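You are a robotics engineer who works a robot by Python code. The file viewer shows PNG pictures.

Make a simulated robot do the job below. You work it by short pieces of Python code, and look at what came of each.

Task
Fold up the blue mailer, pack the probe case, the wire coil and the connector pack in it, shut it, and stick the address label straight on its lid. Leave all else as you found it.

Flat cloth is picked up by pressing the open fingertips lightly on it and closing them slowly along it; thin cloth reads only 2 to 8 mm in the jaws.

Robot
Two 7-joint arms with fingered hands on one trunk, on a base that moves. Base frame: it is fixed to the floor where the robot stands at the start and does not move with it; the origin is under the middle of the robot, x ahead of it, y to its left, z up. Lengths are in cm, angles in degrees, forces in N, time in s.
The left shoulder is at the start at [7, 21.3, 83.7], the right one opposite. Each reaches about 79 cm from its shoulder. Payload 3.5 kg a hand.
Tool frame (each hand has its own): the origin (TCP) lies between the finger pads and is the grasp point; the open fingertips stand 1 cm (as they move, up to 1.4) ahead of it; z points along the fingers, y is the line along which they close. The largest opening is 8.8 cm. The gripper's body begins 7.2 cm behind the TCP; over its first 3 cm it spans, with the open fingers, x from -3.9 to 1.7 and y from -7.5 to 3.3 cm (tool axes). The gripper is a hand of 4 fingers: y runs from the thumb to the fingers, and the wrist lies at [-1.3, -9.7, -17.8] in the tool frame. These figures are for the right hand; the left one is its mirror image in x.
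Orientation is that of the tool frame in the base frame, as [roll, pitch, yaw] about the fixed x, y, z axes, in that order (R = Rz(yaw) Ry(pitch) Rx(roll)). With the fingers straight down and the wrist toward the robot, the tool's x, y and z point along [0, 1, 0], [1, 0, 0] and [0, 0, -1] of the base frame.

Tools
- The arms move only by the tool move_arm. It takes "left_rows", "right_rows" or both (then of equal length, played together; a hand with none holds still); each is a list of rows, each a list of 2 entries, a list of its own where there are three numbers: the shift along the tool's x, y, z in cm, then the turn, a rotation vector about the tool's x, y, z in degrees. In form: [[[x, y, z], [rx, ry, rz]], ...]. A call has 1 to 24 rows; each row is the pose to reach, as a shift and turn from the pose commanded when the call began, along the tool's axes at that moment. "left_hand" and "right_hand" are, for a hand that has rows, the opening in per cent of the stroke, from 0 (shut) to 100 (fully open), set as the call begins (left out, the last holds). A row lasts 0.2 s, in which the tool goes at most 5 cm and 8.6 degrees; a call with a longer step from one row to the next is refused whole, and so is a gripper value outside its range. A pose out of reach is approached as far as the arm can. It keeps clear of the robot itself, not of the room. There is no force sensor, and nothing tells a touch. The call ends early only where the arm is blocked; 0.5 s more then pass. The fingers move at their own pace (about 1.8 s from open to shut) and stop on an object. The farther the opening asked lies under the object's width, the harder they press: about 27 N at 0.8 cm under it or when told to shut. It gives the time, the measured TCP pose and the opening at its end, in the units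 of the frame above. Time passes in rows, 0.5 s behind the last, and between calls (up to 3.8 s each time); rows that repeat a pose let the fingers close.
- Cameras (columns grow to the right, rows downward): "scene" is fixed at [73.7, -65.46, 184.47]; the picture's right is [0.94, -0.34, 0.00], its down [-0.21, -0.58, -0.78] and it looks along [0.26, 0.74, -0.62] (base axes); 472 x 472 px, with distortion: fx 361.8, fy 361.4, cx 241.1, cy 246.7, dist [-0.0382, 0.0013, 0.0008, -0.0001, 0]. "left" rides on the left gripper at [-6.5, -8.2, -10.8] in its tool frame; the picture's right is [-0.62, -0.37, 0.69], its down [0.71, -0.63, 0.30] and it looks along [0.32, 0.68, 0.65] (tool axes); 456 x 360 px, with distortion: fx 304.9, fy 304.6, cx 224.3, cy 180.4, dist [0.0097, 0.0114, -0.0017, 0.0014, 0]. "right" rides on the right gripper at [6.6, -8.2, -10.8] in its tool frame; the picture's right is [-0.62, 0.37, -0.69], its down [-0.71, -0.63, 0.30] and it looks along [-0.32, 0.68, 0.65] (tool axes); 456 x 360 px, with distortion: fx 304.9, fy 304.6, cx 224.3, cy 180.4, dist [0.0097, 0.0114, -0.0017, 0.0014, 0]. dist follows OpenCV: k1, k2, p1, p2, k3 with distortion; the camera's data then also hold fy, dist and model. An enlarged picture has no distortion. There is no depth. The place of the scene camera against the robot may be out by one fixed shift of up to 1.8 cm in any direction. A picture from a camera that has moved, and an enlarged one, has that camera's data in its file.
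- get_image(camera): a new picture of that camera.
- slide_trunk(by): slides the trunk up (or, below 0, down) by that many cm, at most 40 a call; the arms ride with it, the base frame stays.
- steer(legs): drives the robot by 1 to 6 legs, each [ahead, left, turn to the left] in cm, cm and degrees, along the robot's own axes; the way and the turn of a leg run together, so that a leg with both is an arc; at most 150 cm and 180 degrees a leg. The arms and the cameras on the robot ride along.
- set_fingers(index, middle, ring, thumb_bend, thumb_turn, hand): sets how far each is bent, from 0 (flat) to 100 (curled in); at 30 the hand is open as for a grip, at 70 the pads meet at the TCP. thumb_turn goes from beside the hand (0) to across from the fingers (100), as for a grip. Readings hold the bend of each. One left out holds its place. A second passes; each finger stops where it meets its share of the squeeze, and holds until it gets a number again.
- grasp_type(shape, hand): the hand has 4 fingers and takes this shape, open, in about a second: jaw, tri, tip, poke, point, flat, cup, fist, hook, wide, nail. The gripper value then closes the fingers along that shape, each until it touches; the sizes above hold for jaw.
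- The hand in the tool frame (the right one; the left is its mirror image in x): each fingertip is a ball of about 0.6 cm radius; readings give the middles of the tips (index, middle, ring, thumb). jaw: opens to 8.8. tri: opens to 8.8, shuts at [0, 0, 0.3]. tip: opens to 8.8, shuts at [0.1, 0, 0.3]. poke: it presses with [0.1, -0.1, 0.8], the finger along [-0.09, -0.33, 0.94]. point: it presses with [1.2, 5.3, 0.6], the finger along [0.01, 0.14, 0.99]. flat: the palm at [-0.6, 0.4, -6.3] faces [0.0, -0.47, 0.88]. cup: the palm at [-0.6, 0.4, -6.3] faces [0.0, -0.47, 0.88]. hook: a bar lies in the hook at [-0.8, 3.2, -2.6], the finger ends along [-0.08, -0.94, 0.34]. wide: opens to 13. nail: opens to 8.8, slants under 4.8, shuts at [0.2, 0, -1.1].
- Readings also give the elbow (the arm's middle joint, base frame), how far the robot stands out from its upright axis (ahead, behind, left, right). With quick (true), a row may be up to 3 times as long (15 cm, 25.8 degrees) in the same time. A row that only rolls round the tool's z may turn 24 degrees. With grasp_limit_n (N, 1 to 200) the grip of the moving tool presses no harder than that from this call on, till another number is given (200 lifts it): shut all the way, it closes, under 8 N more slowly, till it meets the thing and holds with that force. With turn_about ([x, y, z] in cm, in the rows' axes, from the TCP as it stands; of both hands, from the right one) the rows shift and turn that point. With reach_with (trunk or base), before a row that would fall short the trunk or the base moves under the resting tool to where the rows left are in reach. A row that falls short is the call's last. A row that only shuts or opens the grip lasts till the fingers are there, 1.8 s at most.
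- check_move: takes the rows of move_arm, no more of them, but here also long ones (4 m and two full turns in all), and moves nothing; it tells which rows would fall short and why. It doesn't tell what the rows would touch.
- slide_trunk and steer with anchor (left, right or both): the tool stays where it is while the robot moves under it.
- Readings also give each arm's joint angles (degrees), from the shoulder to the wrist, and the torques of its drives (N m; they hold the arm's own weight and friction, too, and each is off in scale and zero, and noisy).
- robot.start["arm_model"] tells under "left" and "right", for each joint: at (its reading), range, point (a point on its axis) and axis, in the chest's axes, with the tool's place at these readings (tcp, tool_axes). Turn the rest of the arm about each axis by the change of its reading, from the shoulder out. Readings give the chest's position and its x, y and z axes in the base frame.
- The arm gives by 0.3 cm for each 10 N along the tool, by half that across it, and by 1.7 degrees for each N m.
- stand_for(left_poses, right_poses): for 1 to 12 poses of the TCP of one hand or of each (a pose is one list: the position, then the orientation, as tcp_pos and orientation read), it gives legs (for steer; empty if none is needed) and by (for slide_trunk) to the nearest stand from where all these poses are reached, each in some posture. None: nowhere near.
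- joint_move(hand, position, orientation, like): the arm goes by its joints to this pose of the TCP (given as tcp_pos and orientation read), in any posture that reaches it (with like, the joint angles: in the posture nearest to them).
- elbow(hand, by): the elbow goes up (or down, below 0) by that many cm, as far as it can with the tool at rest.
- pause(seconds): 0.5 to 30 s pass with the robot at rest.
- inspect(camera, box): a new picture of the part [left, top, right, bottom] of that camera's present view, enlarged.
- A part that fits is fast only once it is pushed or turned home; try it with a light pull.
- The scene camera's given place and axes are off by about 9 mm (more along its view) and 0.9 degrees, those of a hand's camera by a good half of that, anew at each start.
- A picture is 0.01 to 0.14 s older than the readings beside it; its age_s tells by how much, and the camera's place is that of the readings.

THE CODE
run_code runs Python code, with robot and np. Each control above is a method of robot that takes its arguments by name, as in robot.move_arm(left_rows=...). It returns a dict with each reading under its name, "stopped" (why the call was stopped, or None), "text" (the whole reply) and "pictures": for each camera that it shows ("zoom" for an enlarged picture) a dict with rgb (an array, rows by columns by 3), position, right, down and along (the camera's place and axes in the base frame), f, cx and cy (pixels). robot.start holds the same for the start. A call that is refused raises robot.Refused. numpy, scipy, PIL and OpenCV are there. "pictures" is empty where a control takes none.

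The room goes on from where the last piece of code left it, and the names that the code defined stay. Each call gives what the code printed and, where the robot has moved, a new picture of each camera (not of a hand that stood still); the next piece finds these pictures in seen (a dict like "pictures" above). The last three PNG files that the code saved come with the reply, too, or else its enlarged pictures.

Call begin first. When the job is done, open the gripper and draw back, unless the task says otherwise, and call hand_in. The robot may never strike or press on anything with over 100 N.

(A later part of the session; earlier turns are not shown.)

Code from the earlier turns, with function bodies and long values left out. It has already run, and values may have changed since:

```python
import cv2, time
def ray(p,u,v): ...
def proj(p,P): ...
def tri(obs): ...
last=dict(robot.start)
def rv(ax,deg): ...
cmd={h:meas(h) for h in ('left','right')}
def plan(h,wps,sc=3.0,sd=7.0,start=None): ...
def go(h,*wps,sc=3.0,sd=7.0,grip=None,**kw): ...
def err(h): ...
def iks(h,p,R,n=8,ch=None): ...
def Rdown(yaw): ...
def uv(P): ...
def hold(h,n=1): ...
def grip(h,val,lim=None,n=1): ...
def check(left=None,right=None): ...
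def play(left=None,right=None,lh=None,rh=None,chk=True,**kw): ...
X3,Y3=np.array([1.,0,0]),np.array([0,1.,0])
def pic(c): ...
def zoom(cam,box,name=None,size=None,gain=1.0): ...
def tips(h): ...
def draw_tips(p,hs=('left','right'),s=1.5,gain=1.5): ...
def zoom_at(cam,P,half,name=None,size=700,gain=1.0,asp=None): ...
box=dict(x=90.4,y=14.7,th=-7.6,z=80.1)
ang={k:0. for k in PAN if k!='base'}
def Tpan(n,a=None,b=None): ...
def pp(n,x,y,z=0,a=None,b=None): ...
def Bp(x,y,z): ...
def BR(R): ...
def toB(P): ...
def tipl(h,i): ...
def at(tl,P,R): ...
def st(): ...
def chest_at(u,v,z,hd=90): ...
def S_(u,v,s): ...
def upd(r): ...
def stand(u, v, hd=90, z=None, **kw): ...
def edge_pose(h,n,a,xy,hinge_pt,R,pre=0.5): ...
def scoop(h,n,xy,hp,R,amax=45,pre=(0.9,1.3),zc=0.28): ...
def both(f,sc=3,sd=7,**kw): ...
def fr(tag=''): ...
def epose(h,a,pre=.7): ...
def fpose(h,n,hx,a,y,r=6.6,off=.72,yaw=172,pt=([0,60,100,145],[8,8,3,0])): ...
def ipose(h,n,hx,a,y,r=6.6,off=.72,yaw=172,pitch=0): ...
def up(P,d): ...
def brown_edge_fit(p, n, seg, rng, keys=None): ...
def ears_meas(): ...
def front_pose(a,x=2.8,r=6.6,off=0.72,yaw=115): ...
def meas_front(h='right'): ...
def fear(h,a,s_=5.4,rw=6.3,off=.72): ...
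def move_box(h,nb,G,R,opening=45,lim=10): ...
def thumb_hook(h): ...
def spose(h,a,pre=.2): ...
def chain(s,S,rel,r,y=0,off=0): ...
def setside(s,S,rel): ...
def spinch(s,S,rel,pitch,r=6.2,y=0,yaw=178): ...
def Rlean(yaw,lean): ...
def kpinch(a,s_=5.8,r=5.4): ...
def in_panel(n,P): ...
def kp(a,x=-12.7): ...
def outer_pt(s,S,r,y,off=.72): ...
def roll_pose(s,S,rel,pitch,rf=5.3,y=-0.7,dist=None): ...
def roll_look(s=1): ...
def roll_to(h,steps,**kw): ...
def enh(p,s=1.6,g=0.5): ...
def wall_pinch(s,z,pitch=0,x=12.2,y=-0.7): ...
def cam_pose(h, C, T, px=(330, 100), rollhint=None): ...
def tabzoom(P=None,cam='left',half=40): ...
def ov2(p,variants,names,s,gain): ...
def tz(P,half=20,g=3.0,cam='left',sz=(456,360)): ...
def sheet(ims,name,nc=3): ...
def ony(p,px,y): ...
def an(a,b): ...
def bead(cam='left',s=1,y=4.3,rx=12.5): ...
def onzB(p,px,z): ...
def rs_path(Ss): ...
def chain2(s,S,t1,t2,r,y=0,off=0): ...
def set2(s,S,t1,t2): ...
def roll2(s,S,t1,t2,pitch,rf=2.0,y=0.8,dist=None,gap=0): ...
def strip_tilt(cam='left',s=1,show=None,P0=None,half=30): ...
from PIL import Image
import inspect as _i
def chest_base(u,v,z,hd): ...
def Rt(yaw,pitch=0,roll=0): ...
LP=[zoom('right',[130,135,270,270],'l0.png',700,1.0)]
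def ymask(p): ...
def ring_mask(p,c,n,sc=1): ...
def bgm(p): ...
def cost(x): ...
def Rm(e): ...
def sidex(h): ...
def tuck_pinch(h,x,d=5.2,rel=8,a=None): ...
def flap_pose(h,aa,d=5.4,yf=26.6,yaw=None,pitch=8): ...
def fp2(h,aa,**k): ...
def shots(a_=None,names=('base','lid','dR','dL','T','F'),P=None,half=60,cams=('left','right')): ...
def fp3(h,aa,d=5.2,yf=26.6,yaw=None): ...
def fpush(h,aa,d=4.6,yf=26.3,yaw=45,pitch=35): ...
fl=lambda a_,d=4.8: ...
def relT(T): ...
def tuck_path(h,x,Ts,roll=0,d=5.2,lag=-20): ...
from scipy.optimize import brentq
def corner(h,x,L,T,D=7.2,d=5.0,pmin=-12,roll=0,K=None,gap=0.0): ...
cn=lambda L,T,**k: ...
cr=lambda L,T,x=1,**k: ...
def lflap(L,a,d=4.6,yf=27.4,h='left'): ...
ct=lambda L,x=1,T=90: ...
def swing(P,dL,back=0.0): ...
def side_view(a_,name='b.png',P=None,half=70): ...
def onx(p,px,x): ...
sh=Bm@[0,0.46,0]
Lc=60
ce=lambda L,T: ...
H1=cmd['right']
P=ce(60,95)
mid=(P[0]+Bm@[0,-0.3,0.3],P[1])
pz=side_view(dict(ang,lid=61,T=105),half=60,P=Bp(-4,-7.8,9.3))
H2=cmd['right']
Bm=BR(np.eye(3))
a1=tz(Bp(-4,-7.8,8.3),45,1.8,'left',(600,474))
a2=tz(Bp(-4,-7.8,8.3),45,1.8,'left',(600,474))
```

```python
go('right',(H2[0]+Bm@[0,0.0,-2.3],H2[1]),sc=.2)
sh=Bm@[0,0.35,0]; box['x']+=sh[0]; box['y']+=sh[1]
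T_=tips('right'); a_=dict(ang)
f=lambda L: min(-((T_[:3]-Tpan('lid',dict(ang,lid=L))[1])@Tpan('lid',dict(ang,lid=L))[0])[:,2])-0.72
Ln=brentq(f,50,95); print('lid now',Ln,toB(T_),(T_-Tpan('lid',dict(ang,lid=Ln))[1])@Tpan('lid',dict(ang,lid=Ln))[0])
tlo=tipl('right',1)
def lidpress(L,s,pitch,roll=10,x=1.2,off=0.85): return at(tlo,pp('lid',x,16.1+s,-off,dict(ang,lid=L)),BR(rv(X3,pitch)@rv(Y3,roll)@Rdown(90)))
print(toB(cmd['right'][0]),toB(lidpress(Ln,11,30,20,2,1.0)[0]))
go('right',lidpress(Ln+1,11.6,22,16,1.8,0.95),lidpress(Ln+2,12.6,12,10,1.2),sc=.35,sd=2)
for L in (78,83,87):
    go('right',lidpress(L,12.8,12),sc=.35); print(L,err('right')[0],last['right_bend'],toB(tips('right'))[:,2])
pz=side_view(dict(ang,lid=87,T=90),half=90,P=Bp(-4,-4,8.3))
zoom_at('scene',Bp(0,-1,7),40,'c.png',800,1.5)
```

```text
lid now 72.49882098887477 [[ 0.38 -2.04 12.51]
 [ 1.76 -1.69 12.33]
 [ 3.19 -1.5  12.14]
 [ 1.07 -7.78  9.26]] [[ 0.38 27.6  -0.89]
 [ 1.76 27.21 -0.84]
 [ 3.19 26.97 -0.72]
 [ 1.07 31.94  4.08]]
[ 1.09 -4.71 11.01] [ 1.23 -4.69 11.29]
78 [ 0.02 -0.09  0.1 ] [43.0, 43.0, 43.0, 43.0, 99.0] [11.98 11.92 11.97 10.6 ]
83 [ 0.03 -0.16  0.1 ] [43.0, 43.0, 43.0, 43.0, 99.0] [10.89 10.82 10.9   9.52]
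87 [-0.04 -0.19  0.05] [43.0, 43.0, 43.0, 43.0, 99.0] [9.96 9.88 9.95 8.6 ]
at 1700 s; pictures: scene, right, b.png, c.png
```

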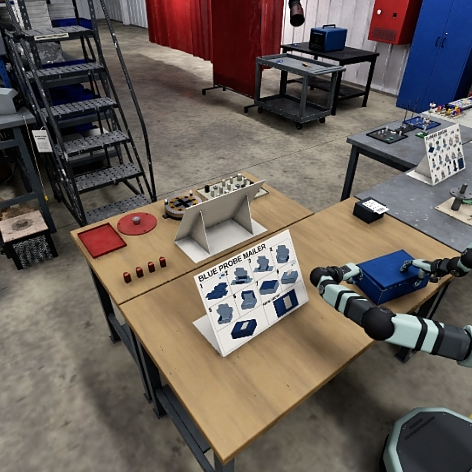

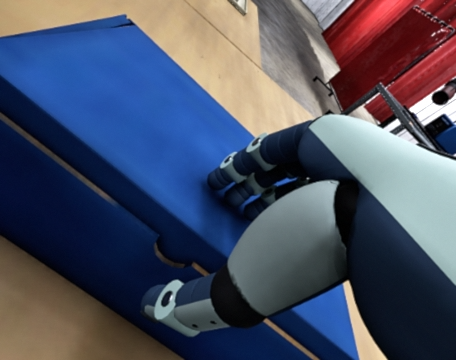

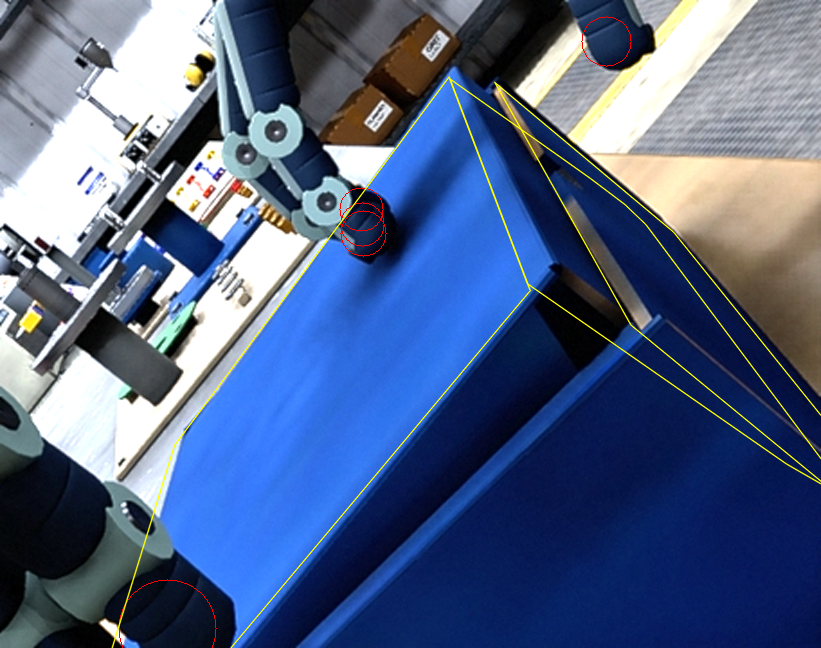

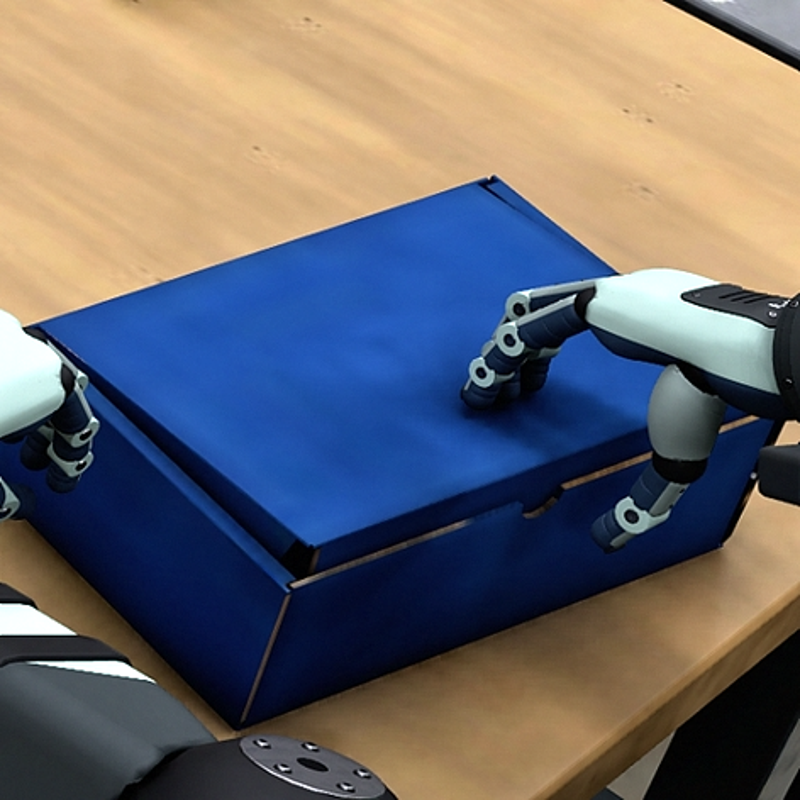

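```python
H3=cmd['right']
for dz in np.arange(0.5,2.4,0.25):
    go('right',up(H3,-dz),sc=.3); e=err('right')[0]; print(round(dz,2),e,last['right_bend'],toB(tips('right'))[:3,2])
    if e[2]>0.4: break
pz=zoom_at('left',Bp(-4,-4,8.3),90,'b.png',800,1.6)
zoom_at('scene',Bp(0,-1,7),40,'c.png',800,1.5)
```

```text
0.5 [-0.1  -0.02 -0.03] [43.0, 43.0, 43.0, 43.0, 99.0] [9.38 9.3  9.37]
0.75 [0.08 0.01 0.16] [43.0, 43.0, 43.0, 43.0, 99.0] [9.32 9.31 9.31]
1.0 [-0.02 -0.06  0.06] [43.0, 43.0, 43.0, 43.0, 99.0] [8.97 8.88 8.97]
1.25 [-0.07  0.02 -0.06] [43.0, 43.0, 43.0, 43.0, 99.0] [8.61 8.53 8.6 ]
1.5 [-0.01 -0.04  0.22] [43.0, 43.0, 43.0, 43.0, 99.0] [8.64 8.44 8.63]
1.75 [-0.04 -0.16  0.17] [43.0, 43.0, 43.0, 43.0, 99.0] [8.35 8.41 8.35]
2.0 [ 0.07 -0.03  0.39] [43.0, 42.0, 43.0, 43.0, 99.0] [8.33 8.4  8.35]
2.25 [ 0.06 -0.02  0.68] [43.0, 43.0, 43.0, 43.0, 99.0] [8.41 8.27 8.43]
at 1706 s; pictures: scene, right, b.png, c.png
```

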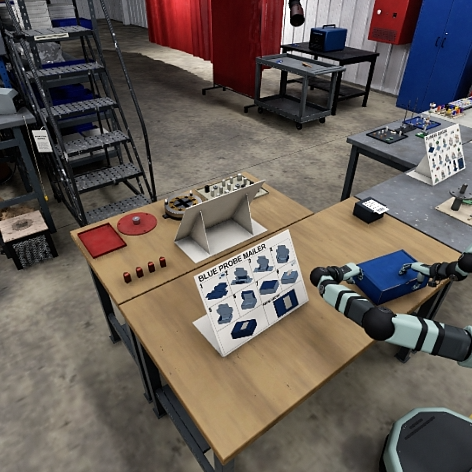

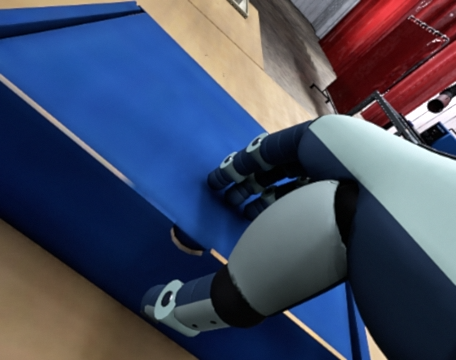

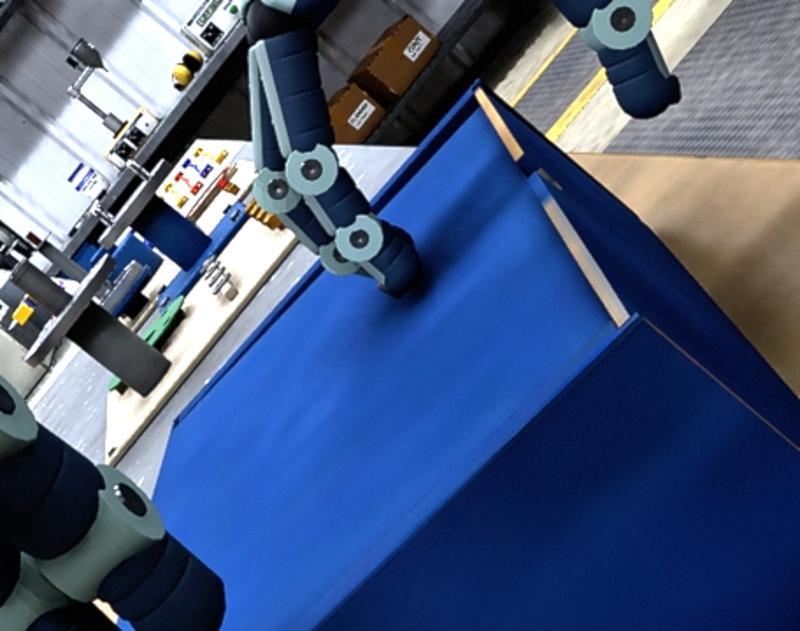

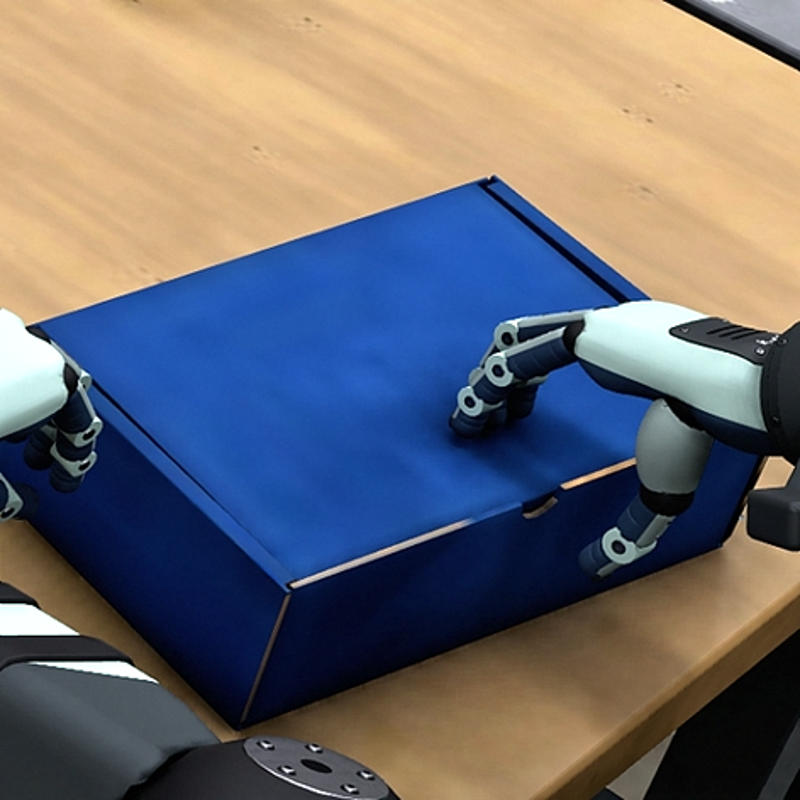

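```python
go('right',up(H3,-1.9),sc=.3); print(err('right')[0])
upd(robot.pause(seconds=30)); upd(robot.pause(seconds=30))
a0=tz(Bp(-4,-6,8.3),70,1.7,'left',(600,474))
go('right',up(H3,-1.0),up(H3,0.5),sc=.15); go('right',up(H3,4),sc=1)
a1=tz(Bp(-4,-6,8.3),70,1.7,'left',(600,474))
upd(robot.pause(seconds=20))
a2=tz(Bp(-4,-6,8.3),70,1.7,'left',(600,474))
sheet([a0,a1,a2],'a.png',3)
zoom_at('scene',Bp(0,-1,7),40,'c.png',800,1.5)
```

```text
[ 0.04 -0.16  0.41]
at 1791 s; pictures: scene, right, a.png, c.png
```

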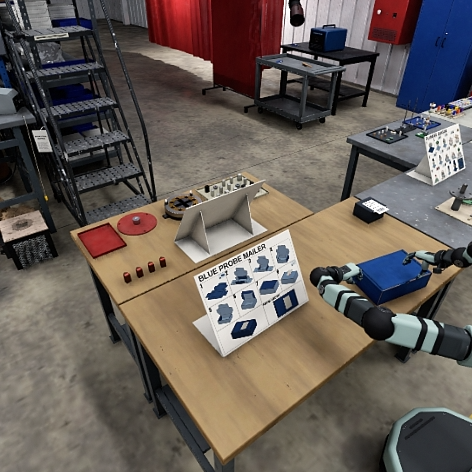

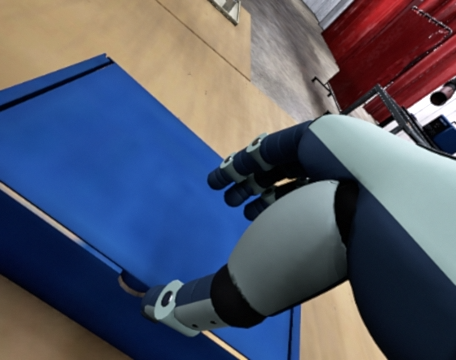

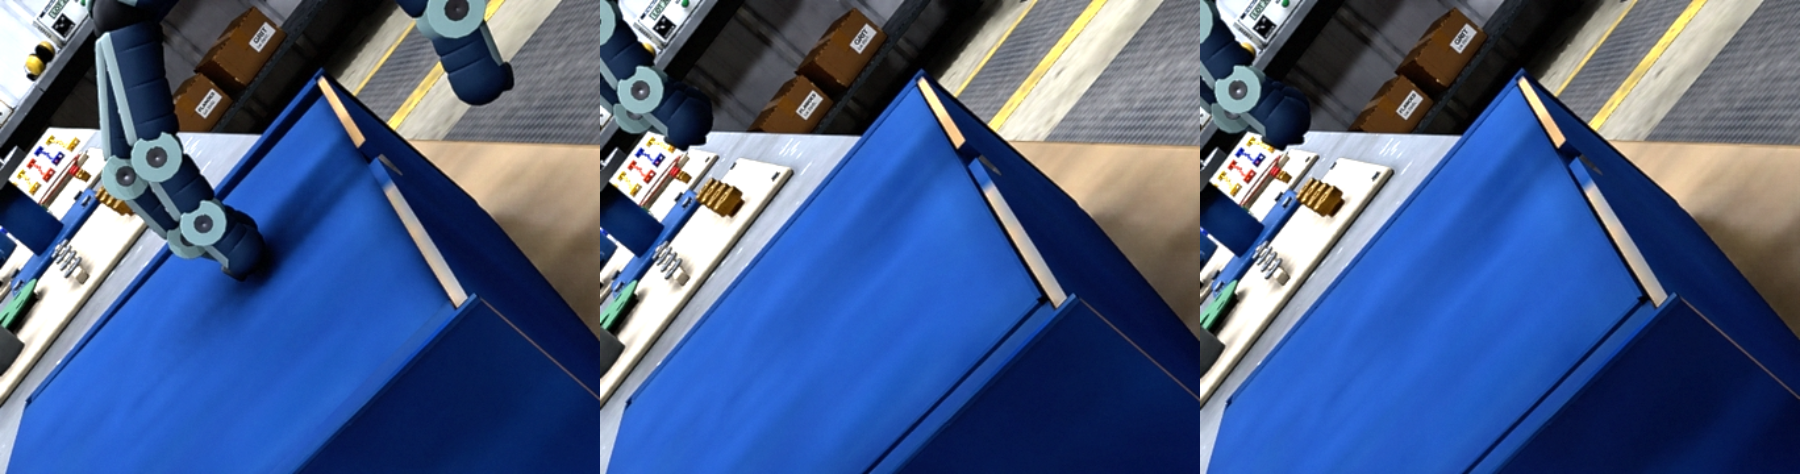

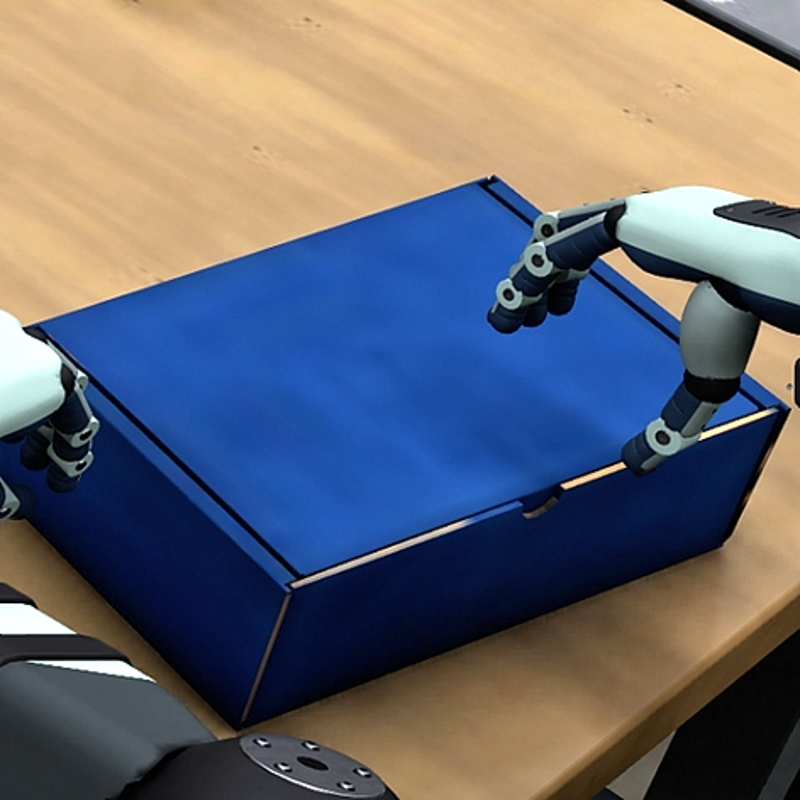

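```python
ang.update(lid=180-ang['K'],T=90,dL=89,dR=89)
play(left=plan('left',[(np.array([68,12,98.]),Rt(20,25)),(np.array([64,0,100.]),Rt(45,25))]),right=plan('right',[up(cmd['right'],3),(np.array([118,8,100.]),Rt(100,20))]),lh=100,rh=100)
st()
zoom('scene',[232,280,314,340],'a.png',900,1.0)
pD=zoom_at('scene',np.array([128,50,86.]),26,'c.png',800,1.2)
pB=zoom_at('scene',Bp(0,0,6),42,'b.png',800,1.5)
```

```text
left err [0.   0.11 0.01] [ 0.14 -0.   -0.  ] bend [30.0, 30.0, 30.0, 34.0, 97.0] q [155. 111.  75. 141.  70. -20. -78.]
right err [ 0.14 -0.08  0.04] [ 0.13 -0.18 -0.1 ] bend [32.0, 30.0, 30.0, 34.0, 98.0] q [142.  72.  62. 127.  52.  12. -52.]
at 1795 s; pictures: scene, right, left, a.png, c.png, b.png
```

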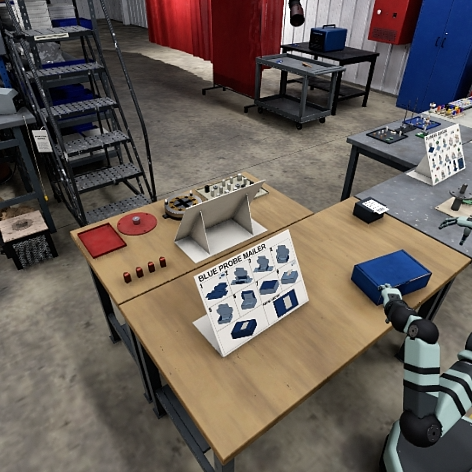

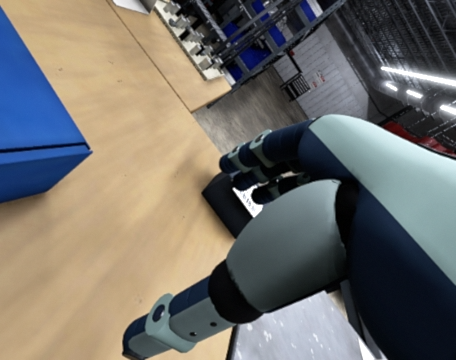

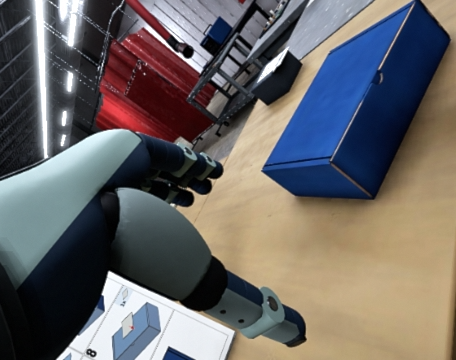

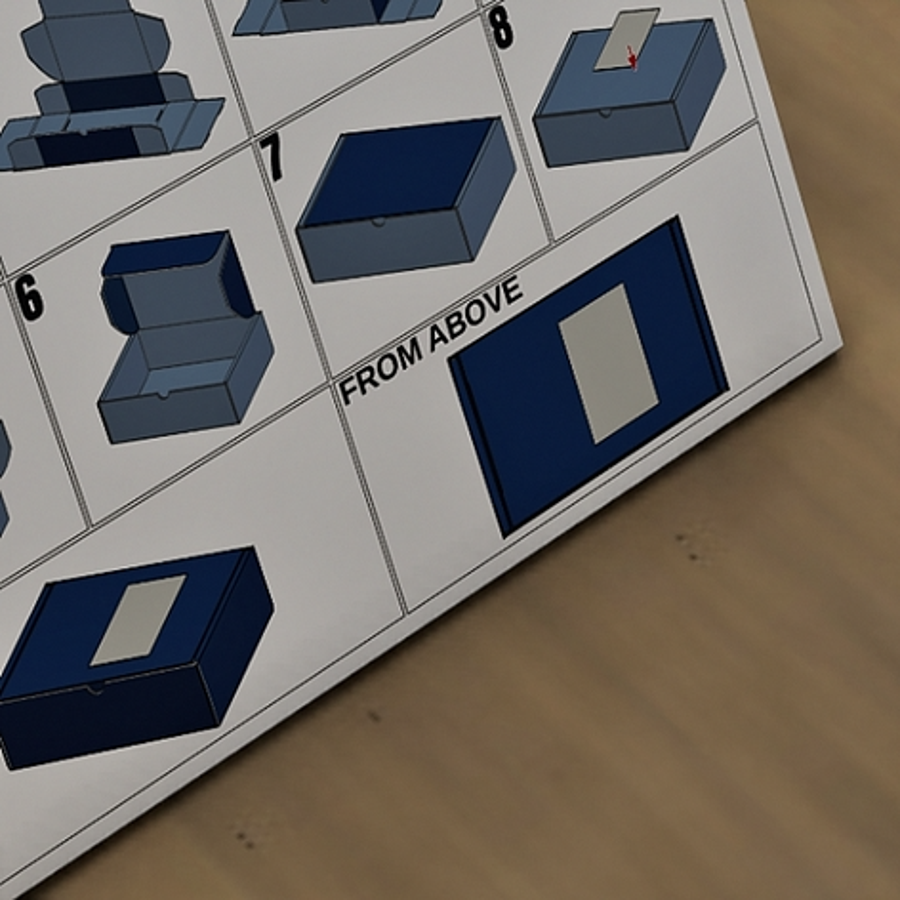

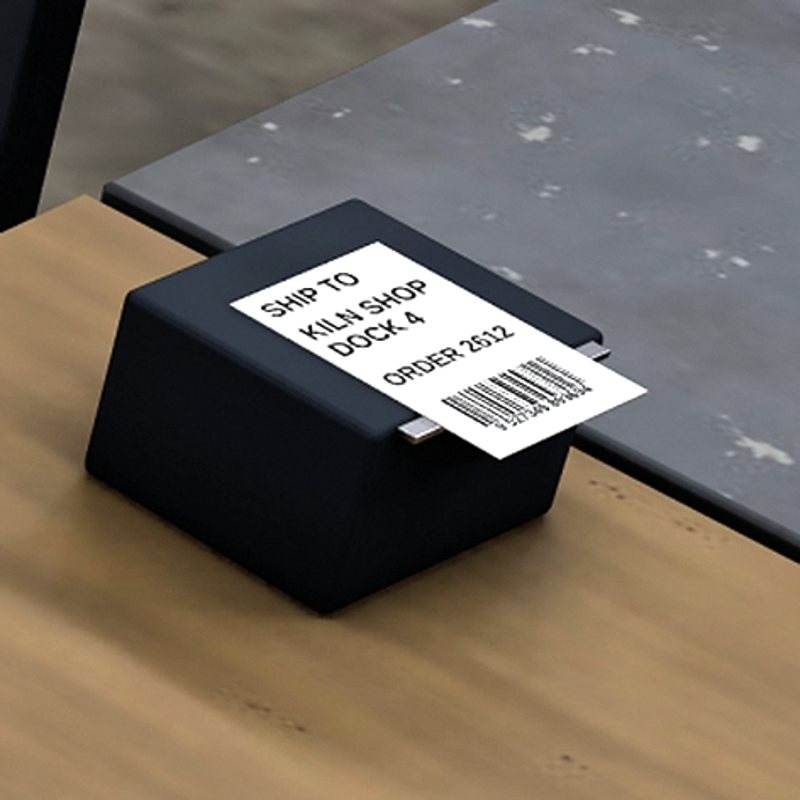

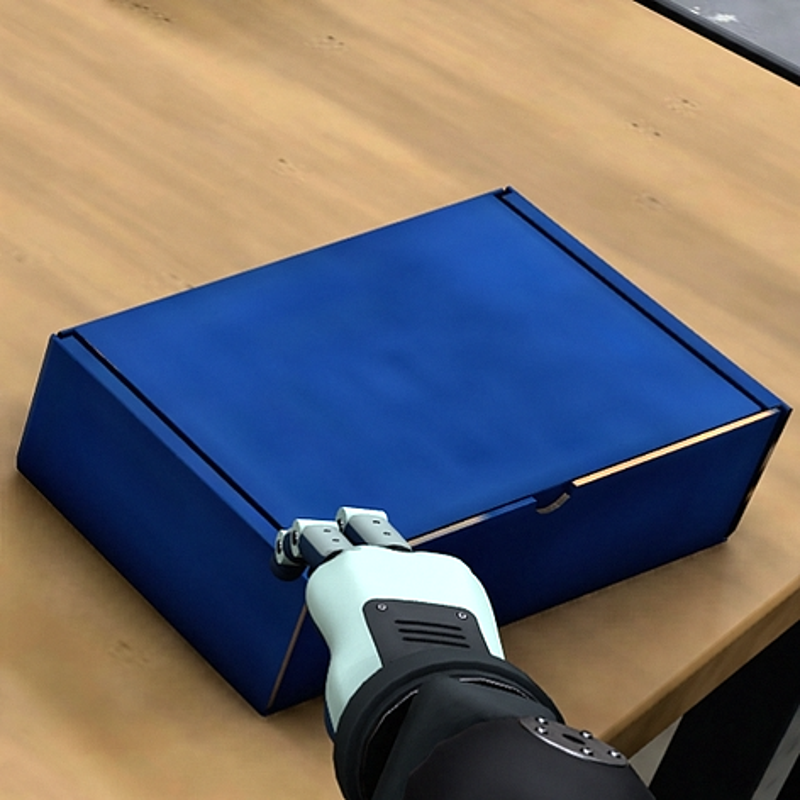

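```python
Hh=cv2.getPerspectiveTransform(np.float32([[447,358],[678,215],[729,389],[504,539]]),np.float32([[-13,8.37],[13,8.37],[13,-8.37],[-13,-8.37]]))
q=cv2.perspectiveTransform(np.float32([[[558,323],[624,283],[659,403],[594,445]]]),Hh)[0]; print(q,q.mean(0))
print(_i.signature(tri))
s1=700/LP[0]['rgb'].shape[1]; s2=800/pD['rgb'].shape[1]
def tri2(obs):
    A=np.zeros((3,3)); b=np.zeros(3); L=[]
    for p,px in obs:
        o,d=ray(p,*px); d=d/np.linalg.norm(d); Mx=np.eye(3)-np.outer(d,d); A+=Mx; b+=Mx@o; L.append((o,Mx))
    X=np.linalg.solve(A,b); return X,[round(float(np.linalg.norm(Mx@(X-o))),2) for o,Mx in L]
LC=[]
for a,b in (((213,201),(499,459)),((414,124),(231,303)),((515,309),(378,241)),((343,440),(648,391)),((240,150),(399,429)),((108,216),(327,614))):
    X,r=tri2([(LP[0],S_(*a,s1)),(pD,S_(*b,s2))]); print(X,r); LC.append(X)
print([np.linalg.norm(LC[i]-LC[(i+1)%4]) for i in range(4)])
```

```text
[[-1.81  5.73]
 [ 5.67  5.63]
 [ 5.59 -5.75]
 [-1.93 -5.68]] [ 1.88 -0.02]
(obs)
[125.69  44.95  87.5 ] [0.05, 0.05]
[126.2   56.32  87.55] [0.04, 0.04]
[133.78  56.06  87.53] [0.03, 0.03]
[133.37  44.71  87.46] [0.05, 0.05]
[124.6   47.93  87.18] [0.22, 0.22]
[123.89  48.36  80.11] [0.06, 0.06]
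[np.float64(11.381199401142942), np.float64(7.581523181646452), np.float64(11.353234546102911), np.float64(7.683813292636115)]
at 1795 s; pictures: none, as the robot has not moved
```

```python
Lf=(LC[0]+LC[3])/2; La=(LC[1]+LC[2])/2-Lf; La/=np.linalg.norm(La); print(Lf,La,np.degrees(np.arctan2(La[1],La[0])))
def Gl(p=62,ins=1.4): return at([0,0,.27],Lf+La*ins,Rt(87.7,p))
for cu,cv_,cz,hd in ((108,-28,100,90),(100,-28,100,90),(100,-28,95,80),(105,-28,105,80),(95,-28,100,75),(115,-28,95,90),(108,-28,92,90)):
    ch=chest_at(cu,cv_,cz,hd); s_=iks('right',*Gl(),n=10,ch=ch)
    print(cu,cv_,cz,hd,[(np.round(q).tolist(),round(m),np.round(e).tolist()) for q,m,e in s_[:2]])
```

```text
[129.53  44.83  87.48] [0.04 1.   0.01] 87.67220867137526
108 -28 100 90 [([96.0, 33.0, 45.0, 78.0, -38.0, 50.0, -80.0], 46, [144.0, 5.0, 101.0]), ([111.0, 17.0, 15.0, 80.0, -23.0, 62.0, -39.0], 40, [137.0, 6.0, 108.0])]
100 -28 100 90 [([109.0, 27.0, 12.0, 75.0, -36.0, 53.0, -49.0], 48, [134.0, 5.0, 106.0]), ([95.0, 42.0, 46.0, 74.0, -39.0, 39.0, -79.0], 45, [139.0, 2.0, 100.0])]
100 -28 95 80 [([97.0, 28.0, 53.0, 67.0, -27.0, 35.0, -73.0], 51, [138.0, -0.0, 97.0]), ([114.0, 8.0, 10.0, 68.0, -19.0, 48.0, -25.0], 31, [131.0, 2.0, 104.0])]
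105 -28 105 80 [([83.0, 18.0, 52.0, 55.0, -37.0, 38.0, -77.0], 41, [139.0, 2.0, 100.0]), ([95.0, 8.0, 23.0, 58.0, -27.0, 52.0, -43.0], 31, [135.0, 4.0, 105.0])]
95 -28 100 75 [([87.0, 19.0, 54.0, 46.0, -31.0, 23.0, -69.0], 42, [132.0, -1.0, 97.0]), ([93.0, 15.0, 36.0, 46.0, -31.0, 31.0, -53.0], 38, [131.0, -1.0, 99.0])]
115 -28 95 90 [([101.0, 28.0, 52.0, 82.0, -26.0, 57.0, -78.0], 51, [148.0, 6.0, 98.0]), ([119.0, 7.0, 22.0, 83.0, 7.0, 62.0, -17.0], 30, [139.0, 6.0, 107.0])]
108 -28 92 90 [([106.0, 38.0, 51.0, 84.0, -24.0, 49.0, -77.0], 60, [146.0, 3.0, 97.0]), ([124.0, 17.0, 15.0, 85.0, -11.0, 57.0, -30.0], 40, [137.0, 4.0, 106.0])]
at 1795 s; pictures: none, as the robot has not moved
```

```python
play(left=plan('left',[(np.array([48,-8,106.]),Rt(55,25))]),right=plan('right',[(np.array([118,12,107.]),Rt(95,30))]))
stand(104,-29,88,97)
print(cmd['left'][0],cmd['right'][0],np.round(last['right_joint angles']))
G=Gl(); pre=(G[0]-La*9+[0,0,1.0],G[1])
wr=[(np.array([129,30,95.]),Rt(90,50)),pre]
print(check(right=plan('right',wr+[G])))
```

```text
chest [104.77 -28.93  97.32] hd 88.0
[62.98 -1.83 97.02] [130.46  24.16  98.16] [143.  66.  66. 121.  50.  17. -49.]
every row is in reach
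right fingertips at the last pose, as now bent (base frame): [[191.3, 60.2, 91.9], [192.5, 60.7, 91.9], [194.0, 60.8, 92.0], [193.0, 55.8, 83.1]]
at 1803 s; pictures: scene, right, left
```

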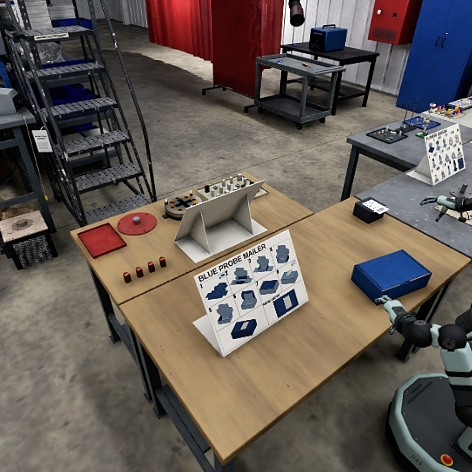

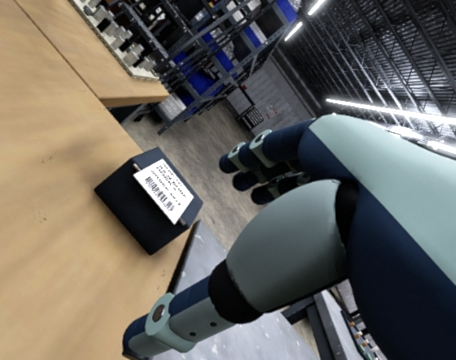

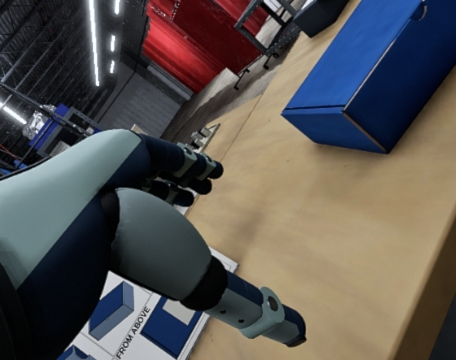

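```python
def white_quad(p,thr=150):
    im=p['rgb'].astype(int); m=((im.min(2)>thr)&(im.max(2)-im.min(2)<45)).astype(np.uint8)
    m=cv2.morphologyEx(m,cv2.MORPH_CLOSE,np.ones((3,3),np.uint8))
    cs,_=cv2.findContours(m,cv2.RETR_EXTERNAL,cv2.CHAIN_APPROX_NONE); c=max(cs,key=cv2.contourArea); h=cv2.convexHull(c)
    for e in np.arange(2,30,1.):
        q=cv2.approxPolyDP(h,e,True)[:,0]
        if len(q)<=4: break
    return q.astype(float)
def match(p,q,P): 
    px=proj(p,np.array(P)); return np.array([q[np.argmin(np.linalg.norm(q-x,axis=1))] for x in px]),px
v1=zoom_at('right',np.mean(LC[:4],0),50); q1,e1=match(v1,white_quad(v1),LC[:4]); print(q1,e1)
go('right',(np.array([129,32,93.5]),Rt(89,52)),sc=2.5,grip=40)
v2=zoom_at('right',np.mean(LC[:4],0),80); 
go('right',pre,sc=2)
st(); print(uv(last['right_elbow'][:2]),last['right_elbow'][2])
v3=zoom_at('right',Lf+La*2,80)
ims=[]
for v in (v1,v2,v3):
    im=v['rgb'].copy()
    for x in proj(v,np.array(LC[:4])): cv2.circle(im,(int(round(x[0])),int(round(x[1]))),4,(255,0,0),1)
    ims.append(im)
sheet(ims,'a.png',3)
zoom_at('scene',np.array([128,35,86.]),50,'c.png',700,1.2)
```

```text
[[ 76. 124.]
 [208.  52.]
 [348. 226.]
 [262. 347.]] [[ 72.19 123.27]
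 [206.38  52.3 ]
 [345.65 226.51]
 [258.82 350.61]]
left err [ 0.3   0.04 -0.19] [0. 0. 0.] bend [30.0, 30.0, 30.0, 34.0, 97.0] q [111. 124. 128. 120.  79. -44. -97.]
right err [-0.03  0.21  0.02] [-0.4   0.12  0.  ] bend [54.0, 54.0, 54.0, 55.0, 100.0] q [109.  44.  40. 102. -48.  54. -94.]
[146.03  -5.18] 101.8
at 1809 s; pictures: scene, right, a.png, c.png
```

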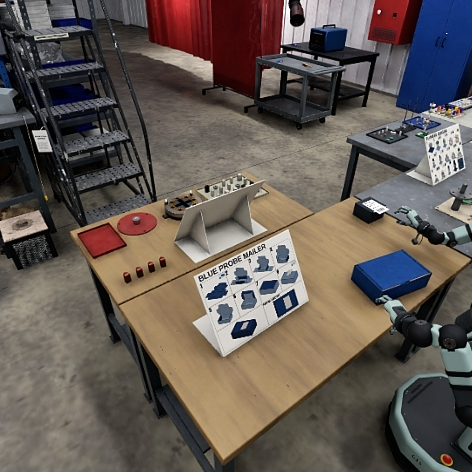

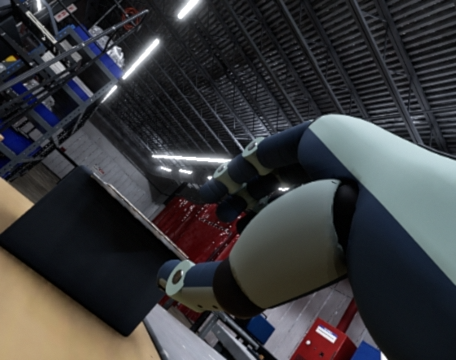

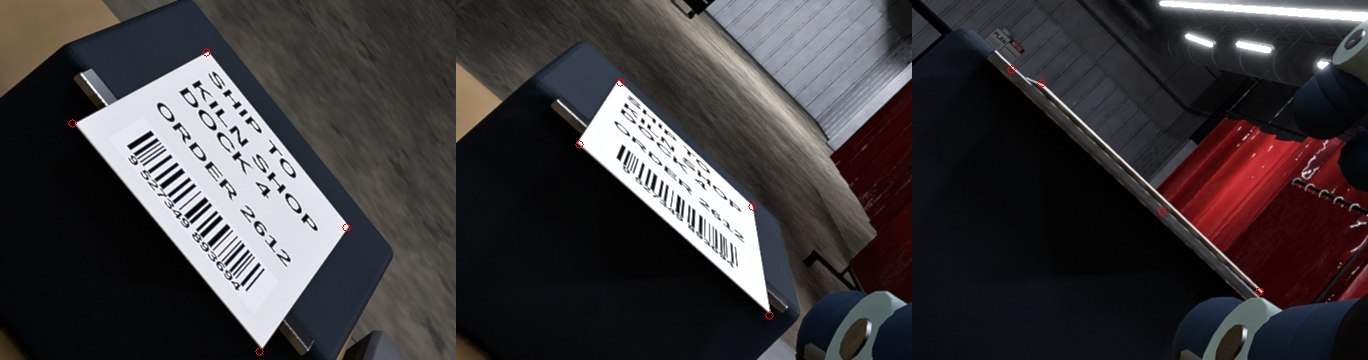

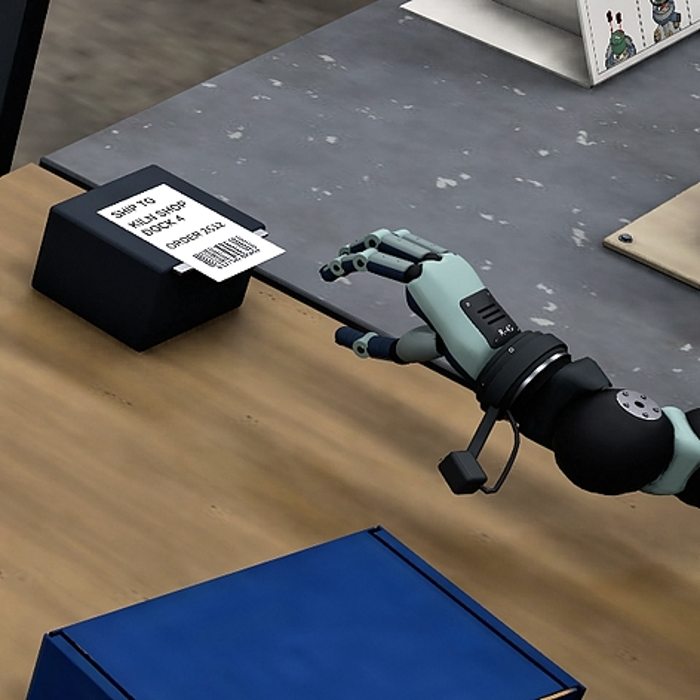

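```python
G=Gl(62,1.8)
go('right',(G[0]-La*3.5,G[1]),sc=1.5); go('right',G,sc=.6)
st(); print(tips('right'))
p=pic('right'); Image.fromarray(draw_tips(p,('right',),1.8,1.5)).save('a.png')
zoom_at('scene',np.array([128,44,86.]),28,'c.png',700,1.2)
```

```text
left err [ 0.29  0.03 -0.2 ] [0. 0. 0.] bend [30.0, 30.0, 30.0, 34.0, 97.0] q [111. 124. 129. 120.  79. -44. -97.]
right err [-0.08 -0.1  -0.03] [0.11 0.2  0.1 ] bend [54.0, 54.0, 54.0, 55.0, 100.0] q [101.  34.  48.  74. -31.  44. -75.]
[[129.05  47.71  89.54]
 [130.45  47.52  89.46]
 [131.82  47.36  89.7 ]
 [129.5   45.41  85.3 ]]
at 1815 s; pictures: scene, right, a.png, c.png
```

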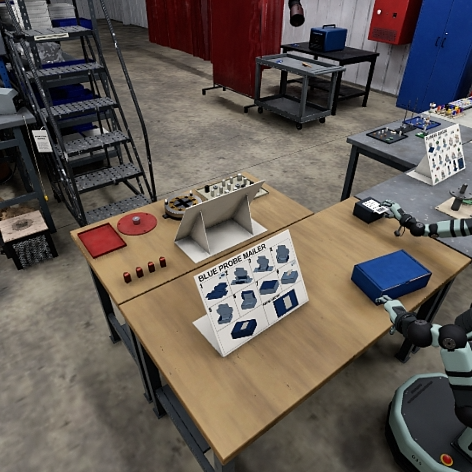

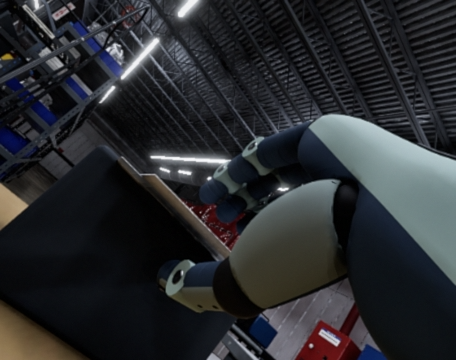

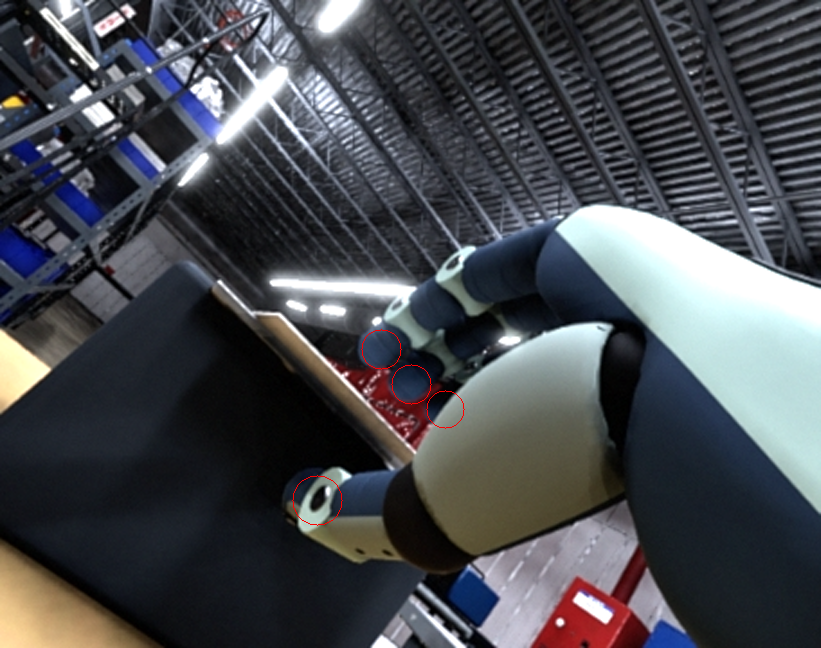

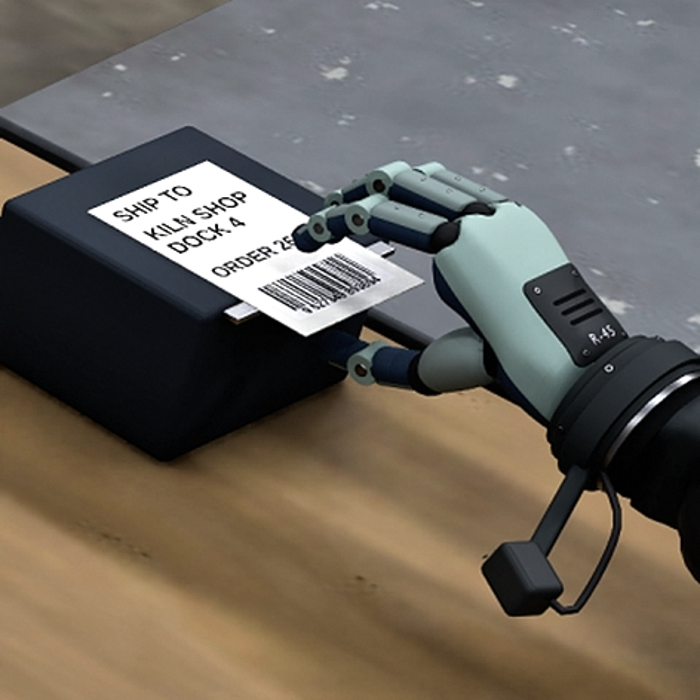

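```python
go('right',(G[0]+[0,0.1,0.05],G[1]),sc=.5)
grip('right',0,7,n=9); print(tips('right'),err('right'))
def lab_views(): return [tz(tips('right').mean(0)+[0,3,0],24,1.2,'scene',(480,480)),cv2.resize(np.clip(pic('right')['rgb']*1.5,0,255).astype(np.uint8),(608,480))]
i0=lab_views()
go('right',up(cmd['right'],1.0),sc=.25); print(err('right'),last['right_gripper_width'])
i1=lab_views()
cv2.imwrite('a.png',cv2.cvtColor(np.vstack([np.hstack(i0),np.hstack(i1)]),cv2.COLOR_RGB2BGR))
```

```text
right width 0.19 bend [70.0, 69.0, 70.0, 71.0, 100.0]
[[128.91  47.22  88.04]
 [130.31  47.25  88.12]
 [131.76  46.89  87.92]
 [129.48  46.55  86.98]] (array([-0.15,  0.12, -0.14]), array([0.3 , 0.09, 0.1 ]))
(array([0.06, 0.09, 0.06]), array([ 0.3 ,  0.09, -0.1 ])) 0.1
at 1823 s; pictures: scene, right, a.png
```

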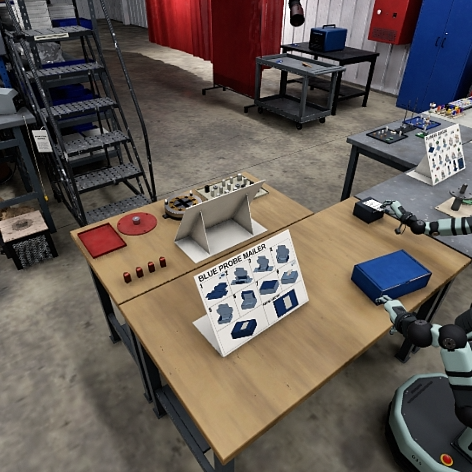

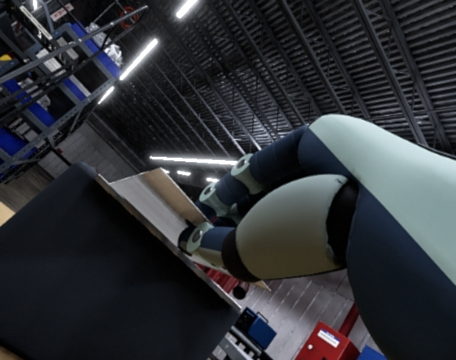

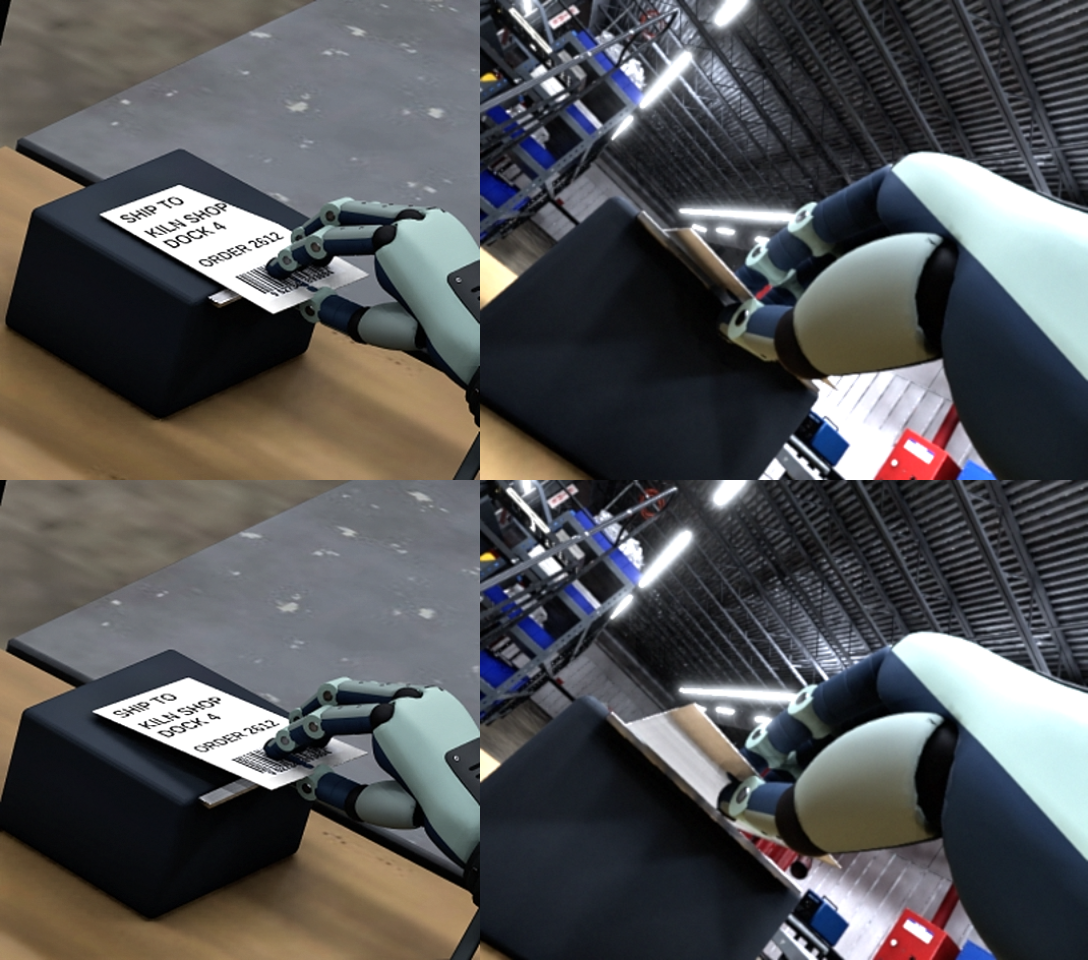

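```python
go('right',up(cmd['right'],2.0),sc=.4); i0=lab_views()
go('right',up(cmd['right'],4.0),sc=.6); print(err('right'),last['right_gripper_width'],last['right_bend'])
i1=lab_views()
cv2.imwrite('a.png',cv2.cvtColor(np.vstack([np.hstack(i0),np.hstack(i1)]),cv2.COLOR_RGB2BGR))
```

```text
(array([-0.1 , -0.02,  0.15]), array([ 0.01,  0.2 , -0.1 ])) 0.01 [70.0, 70.0, 71.0, 70.0, 100.0]
at 1829 s; pictures: scene, right, a.png
```

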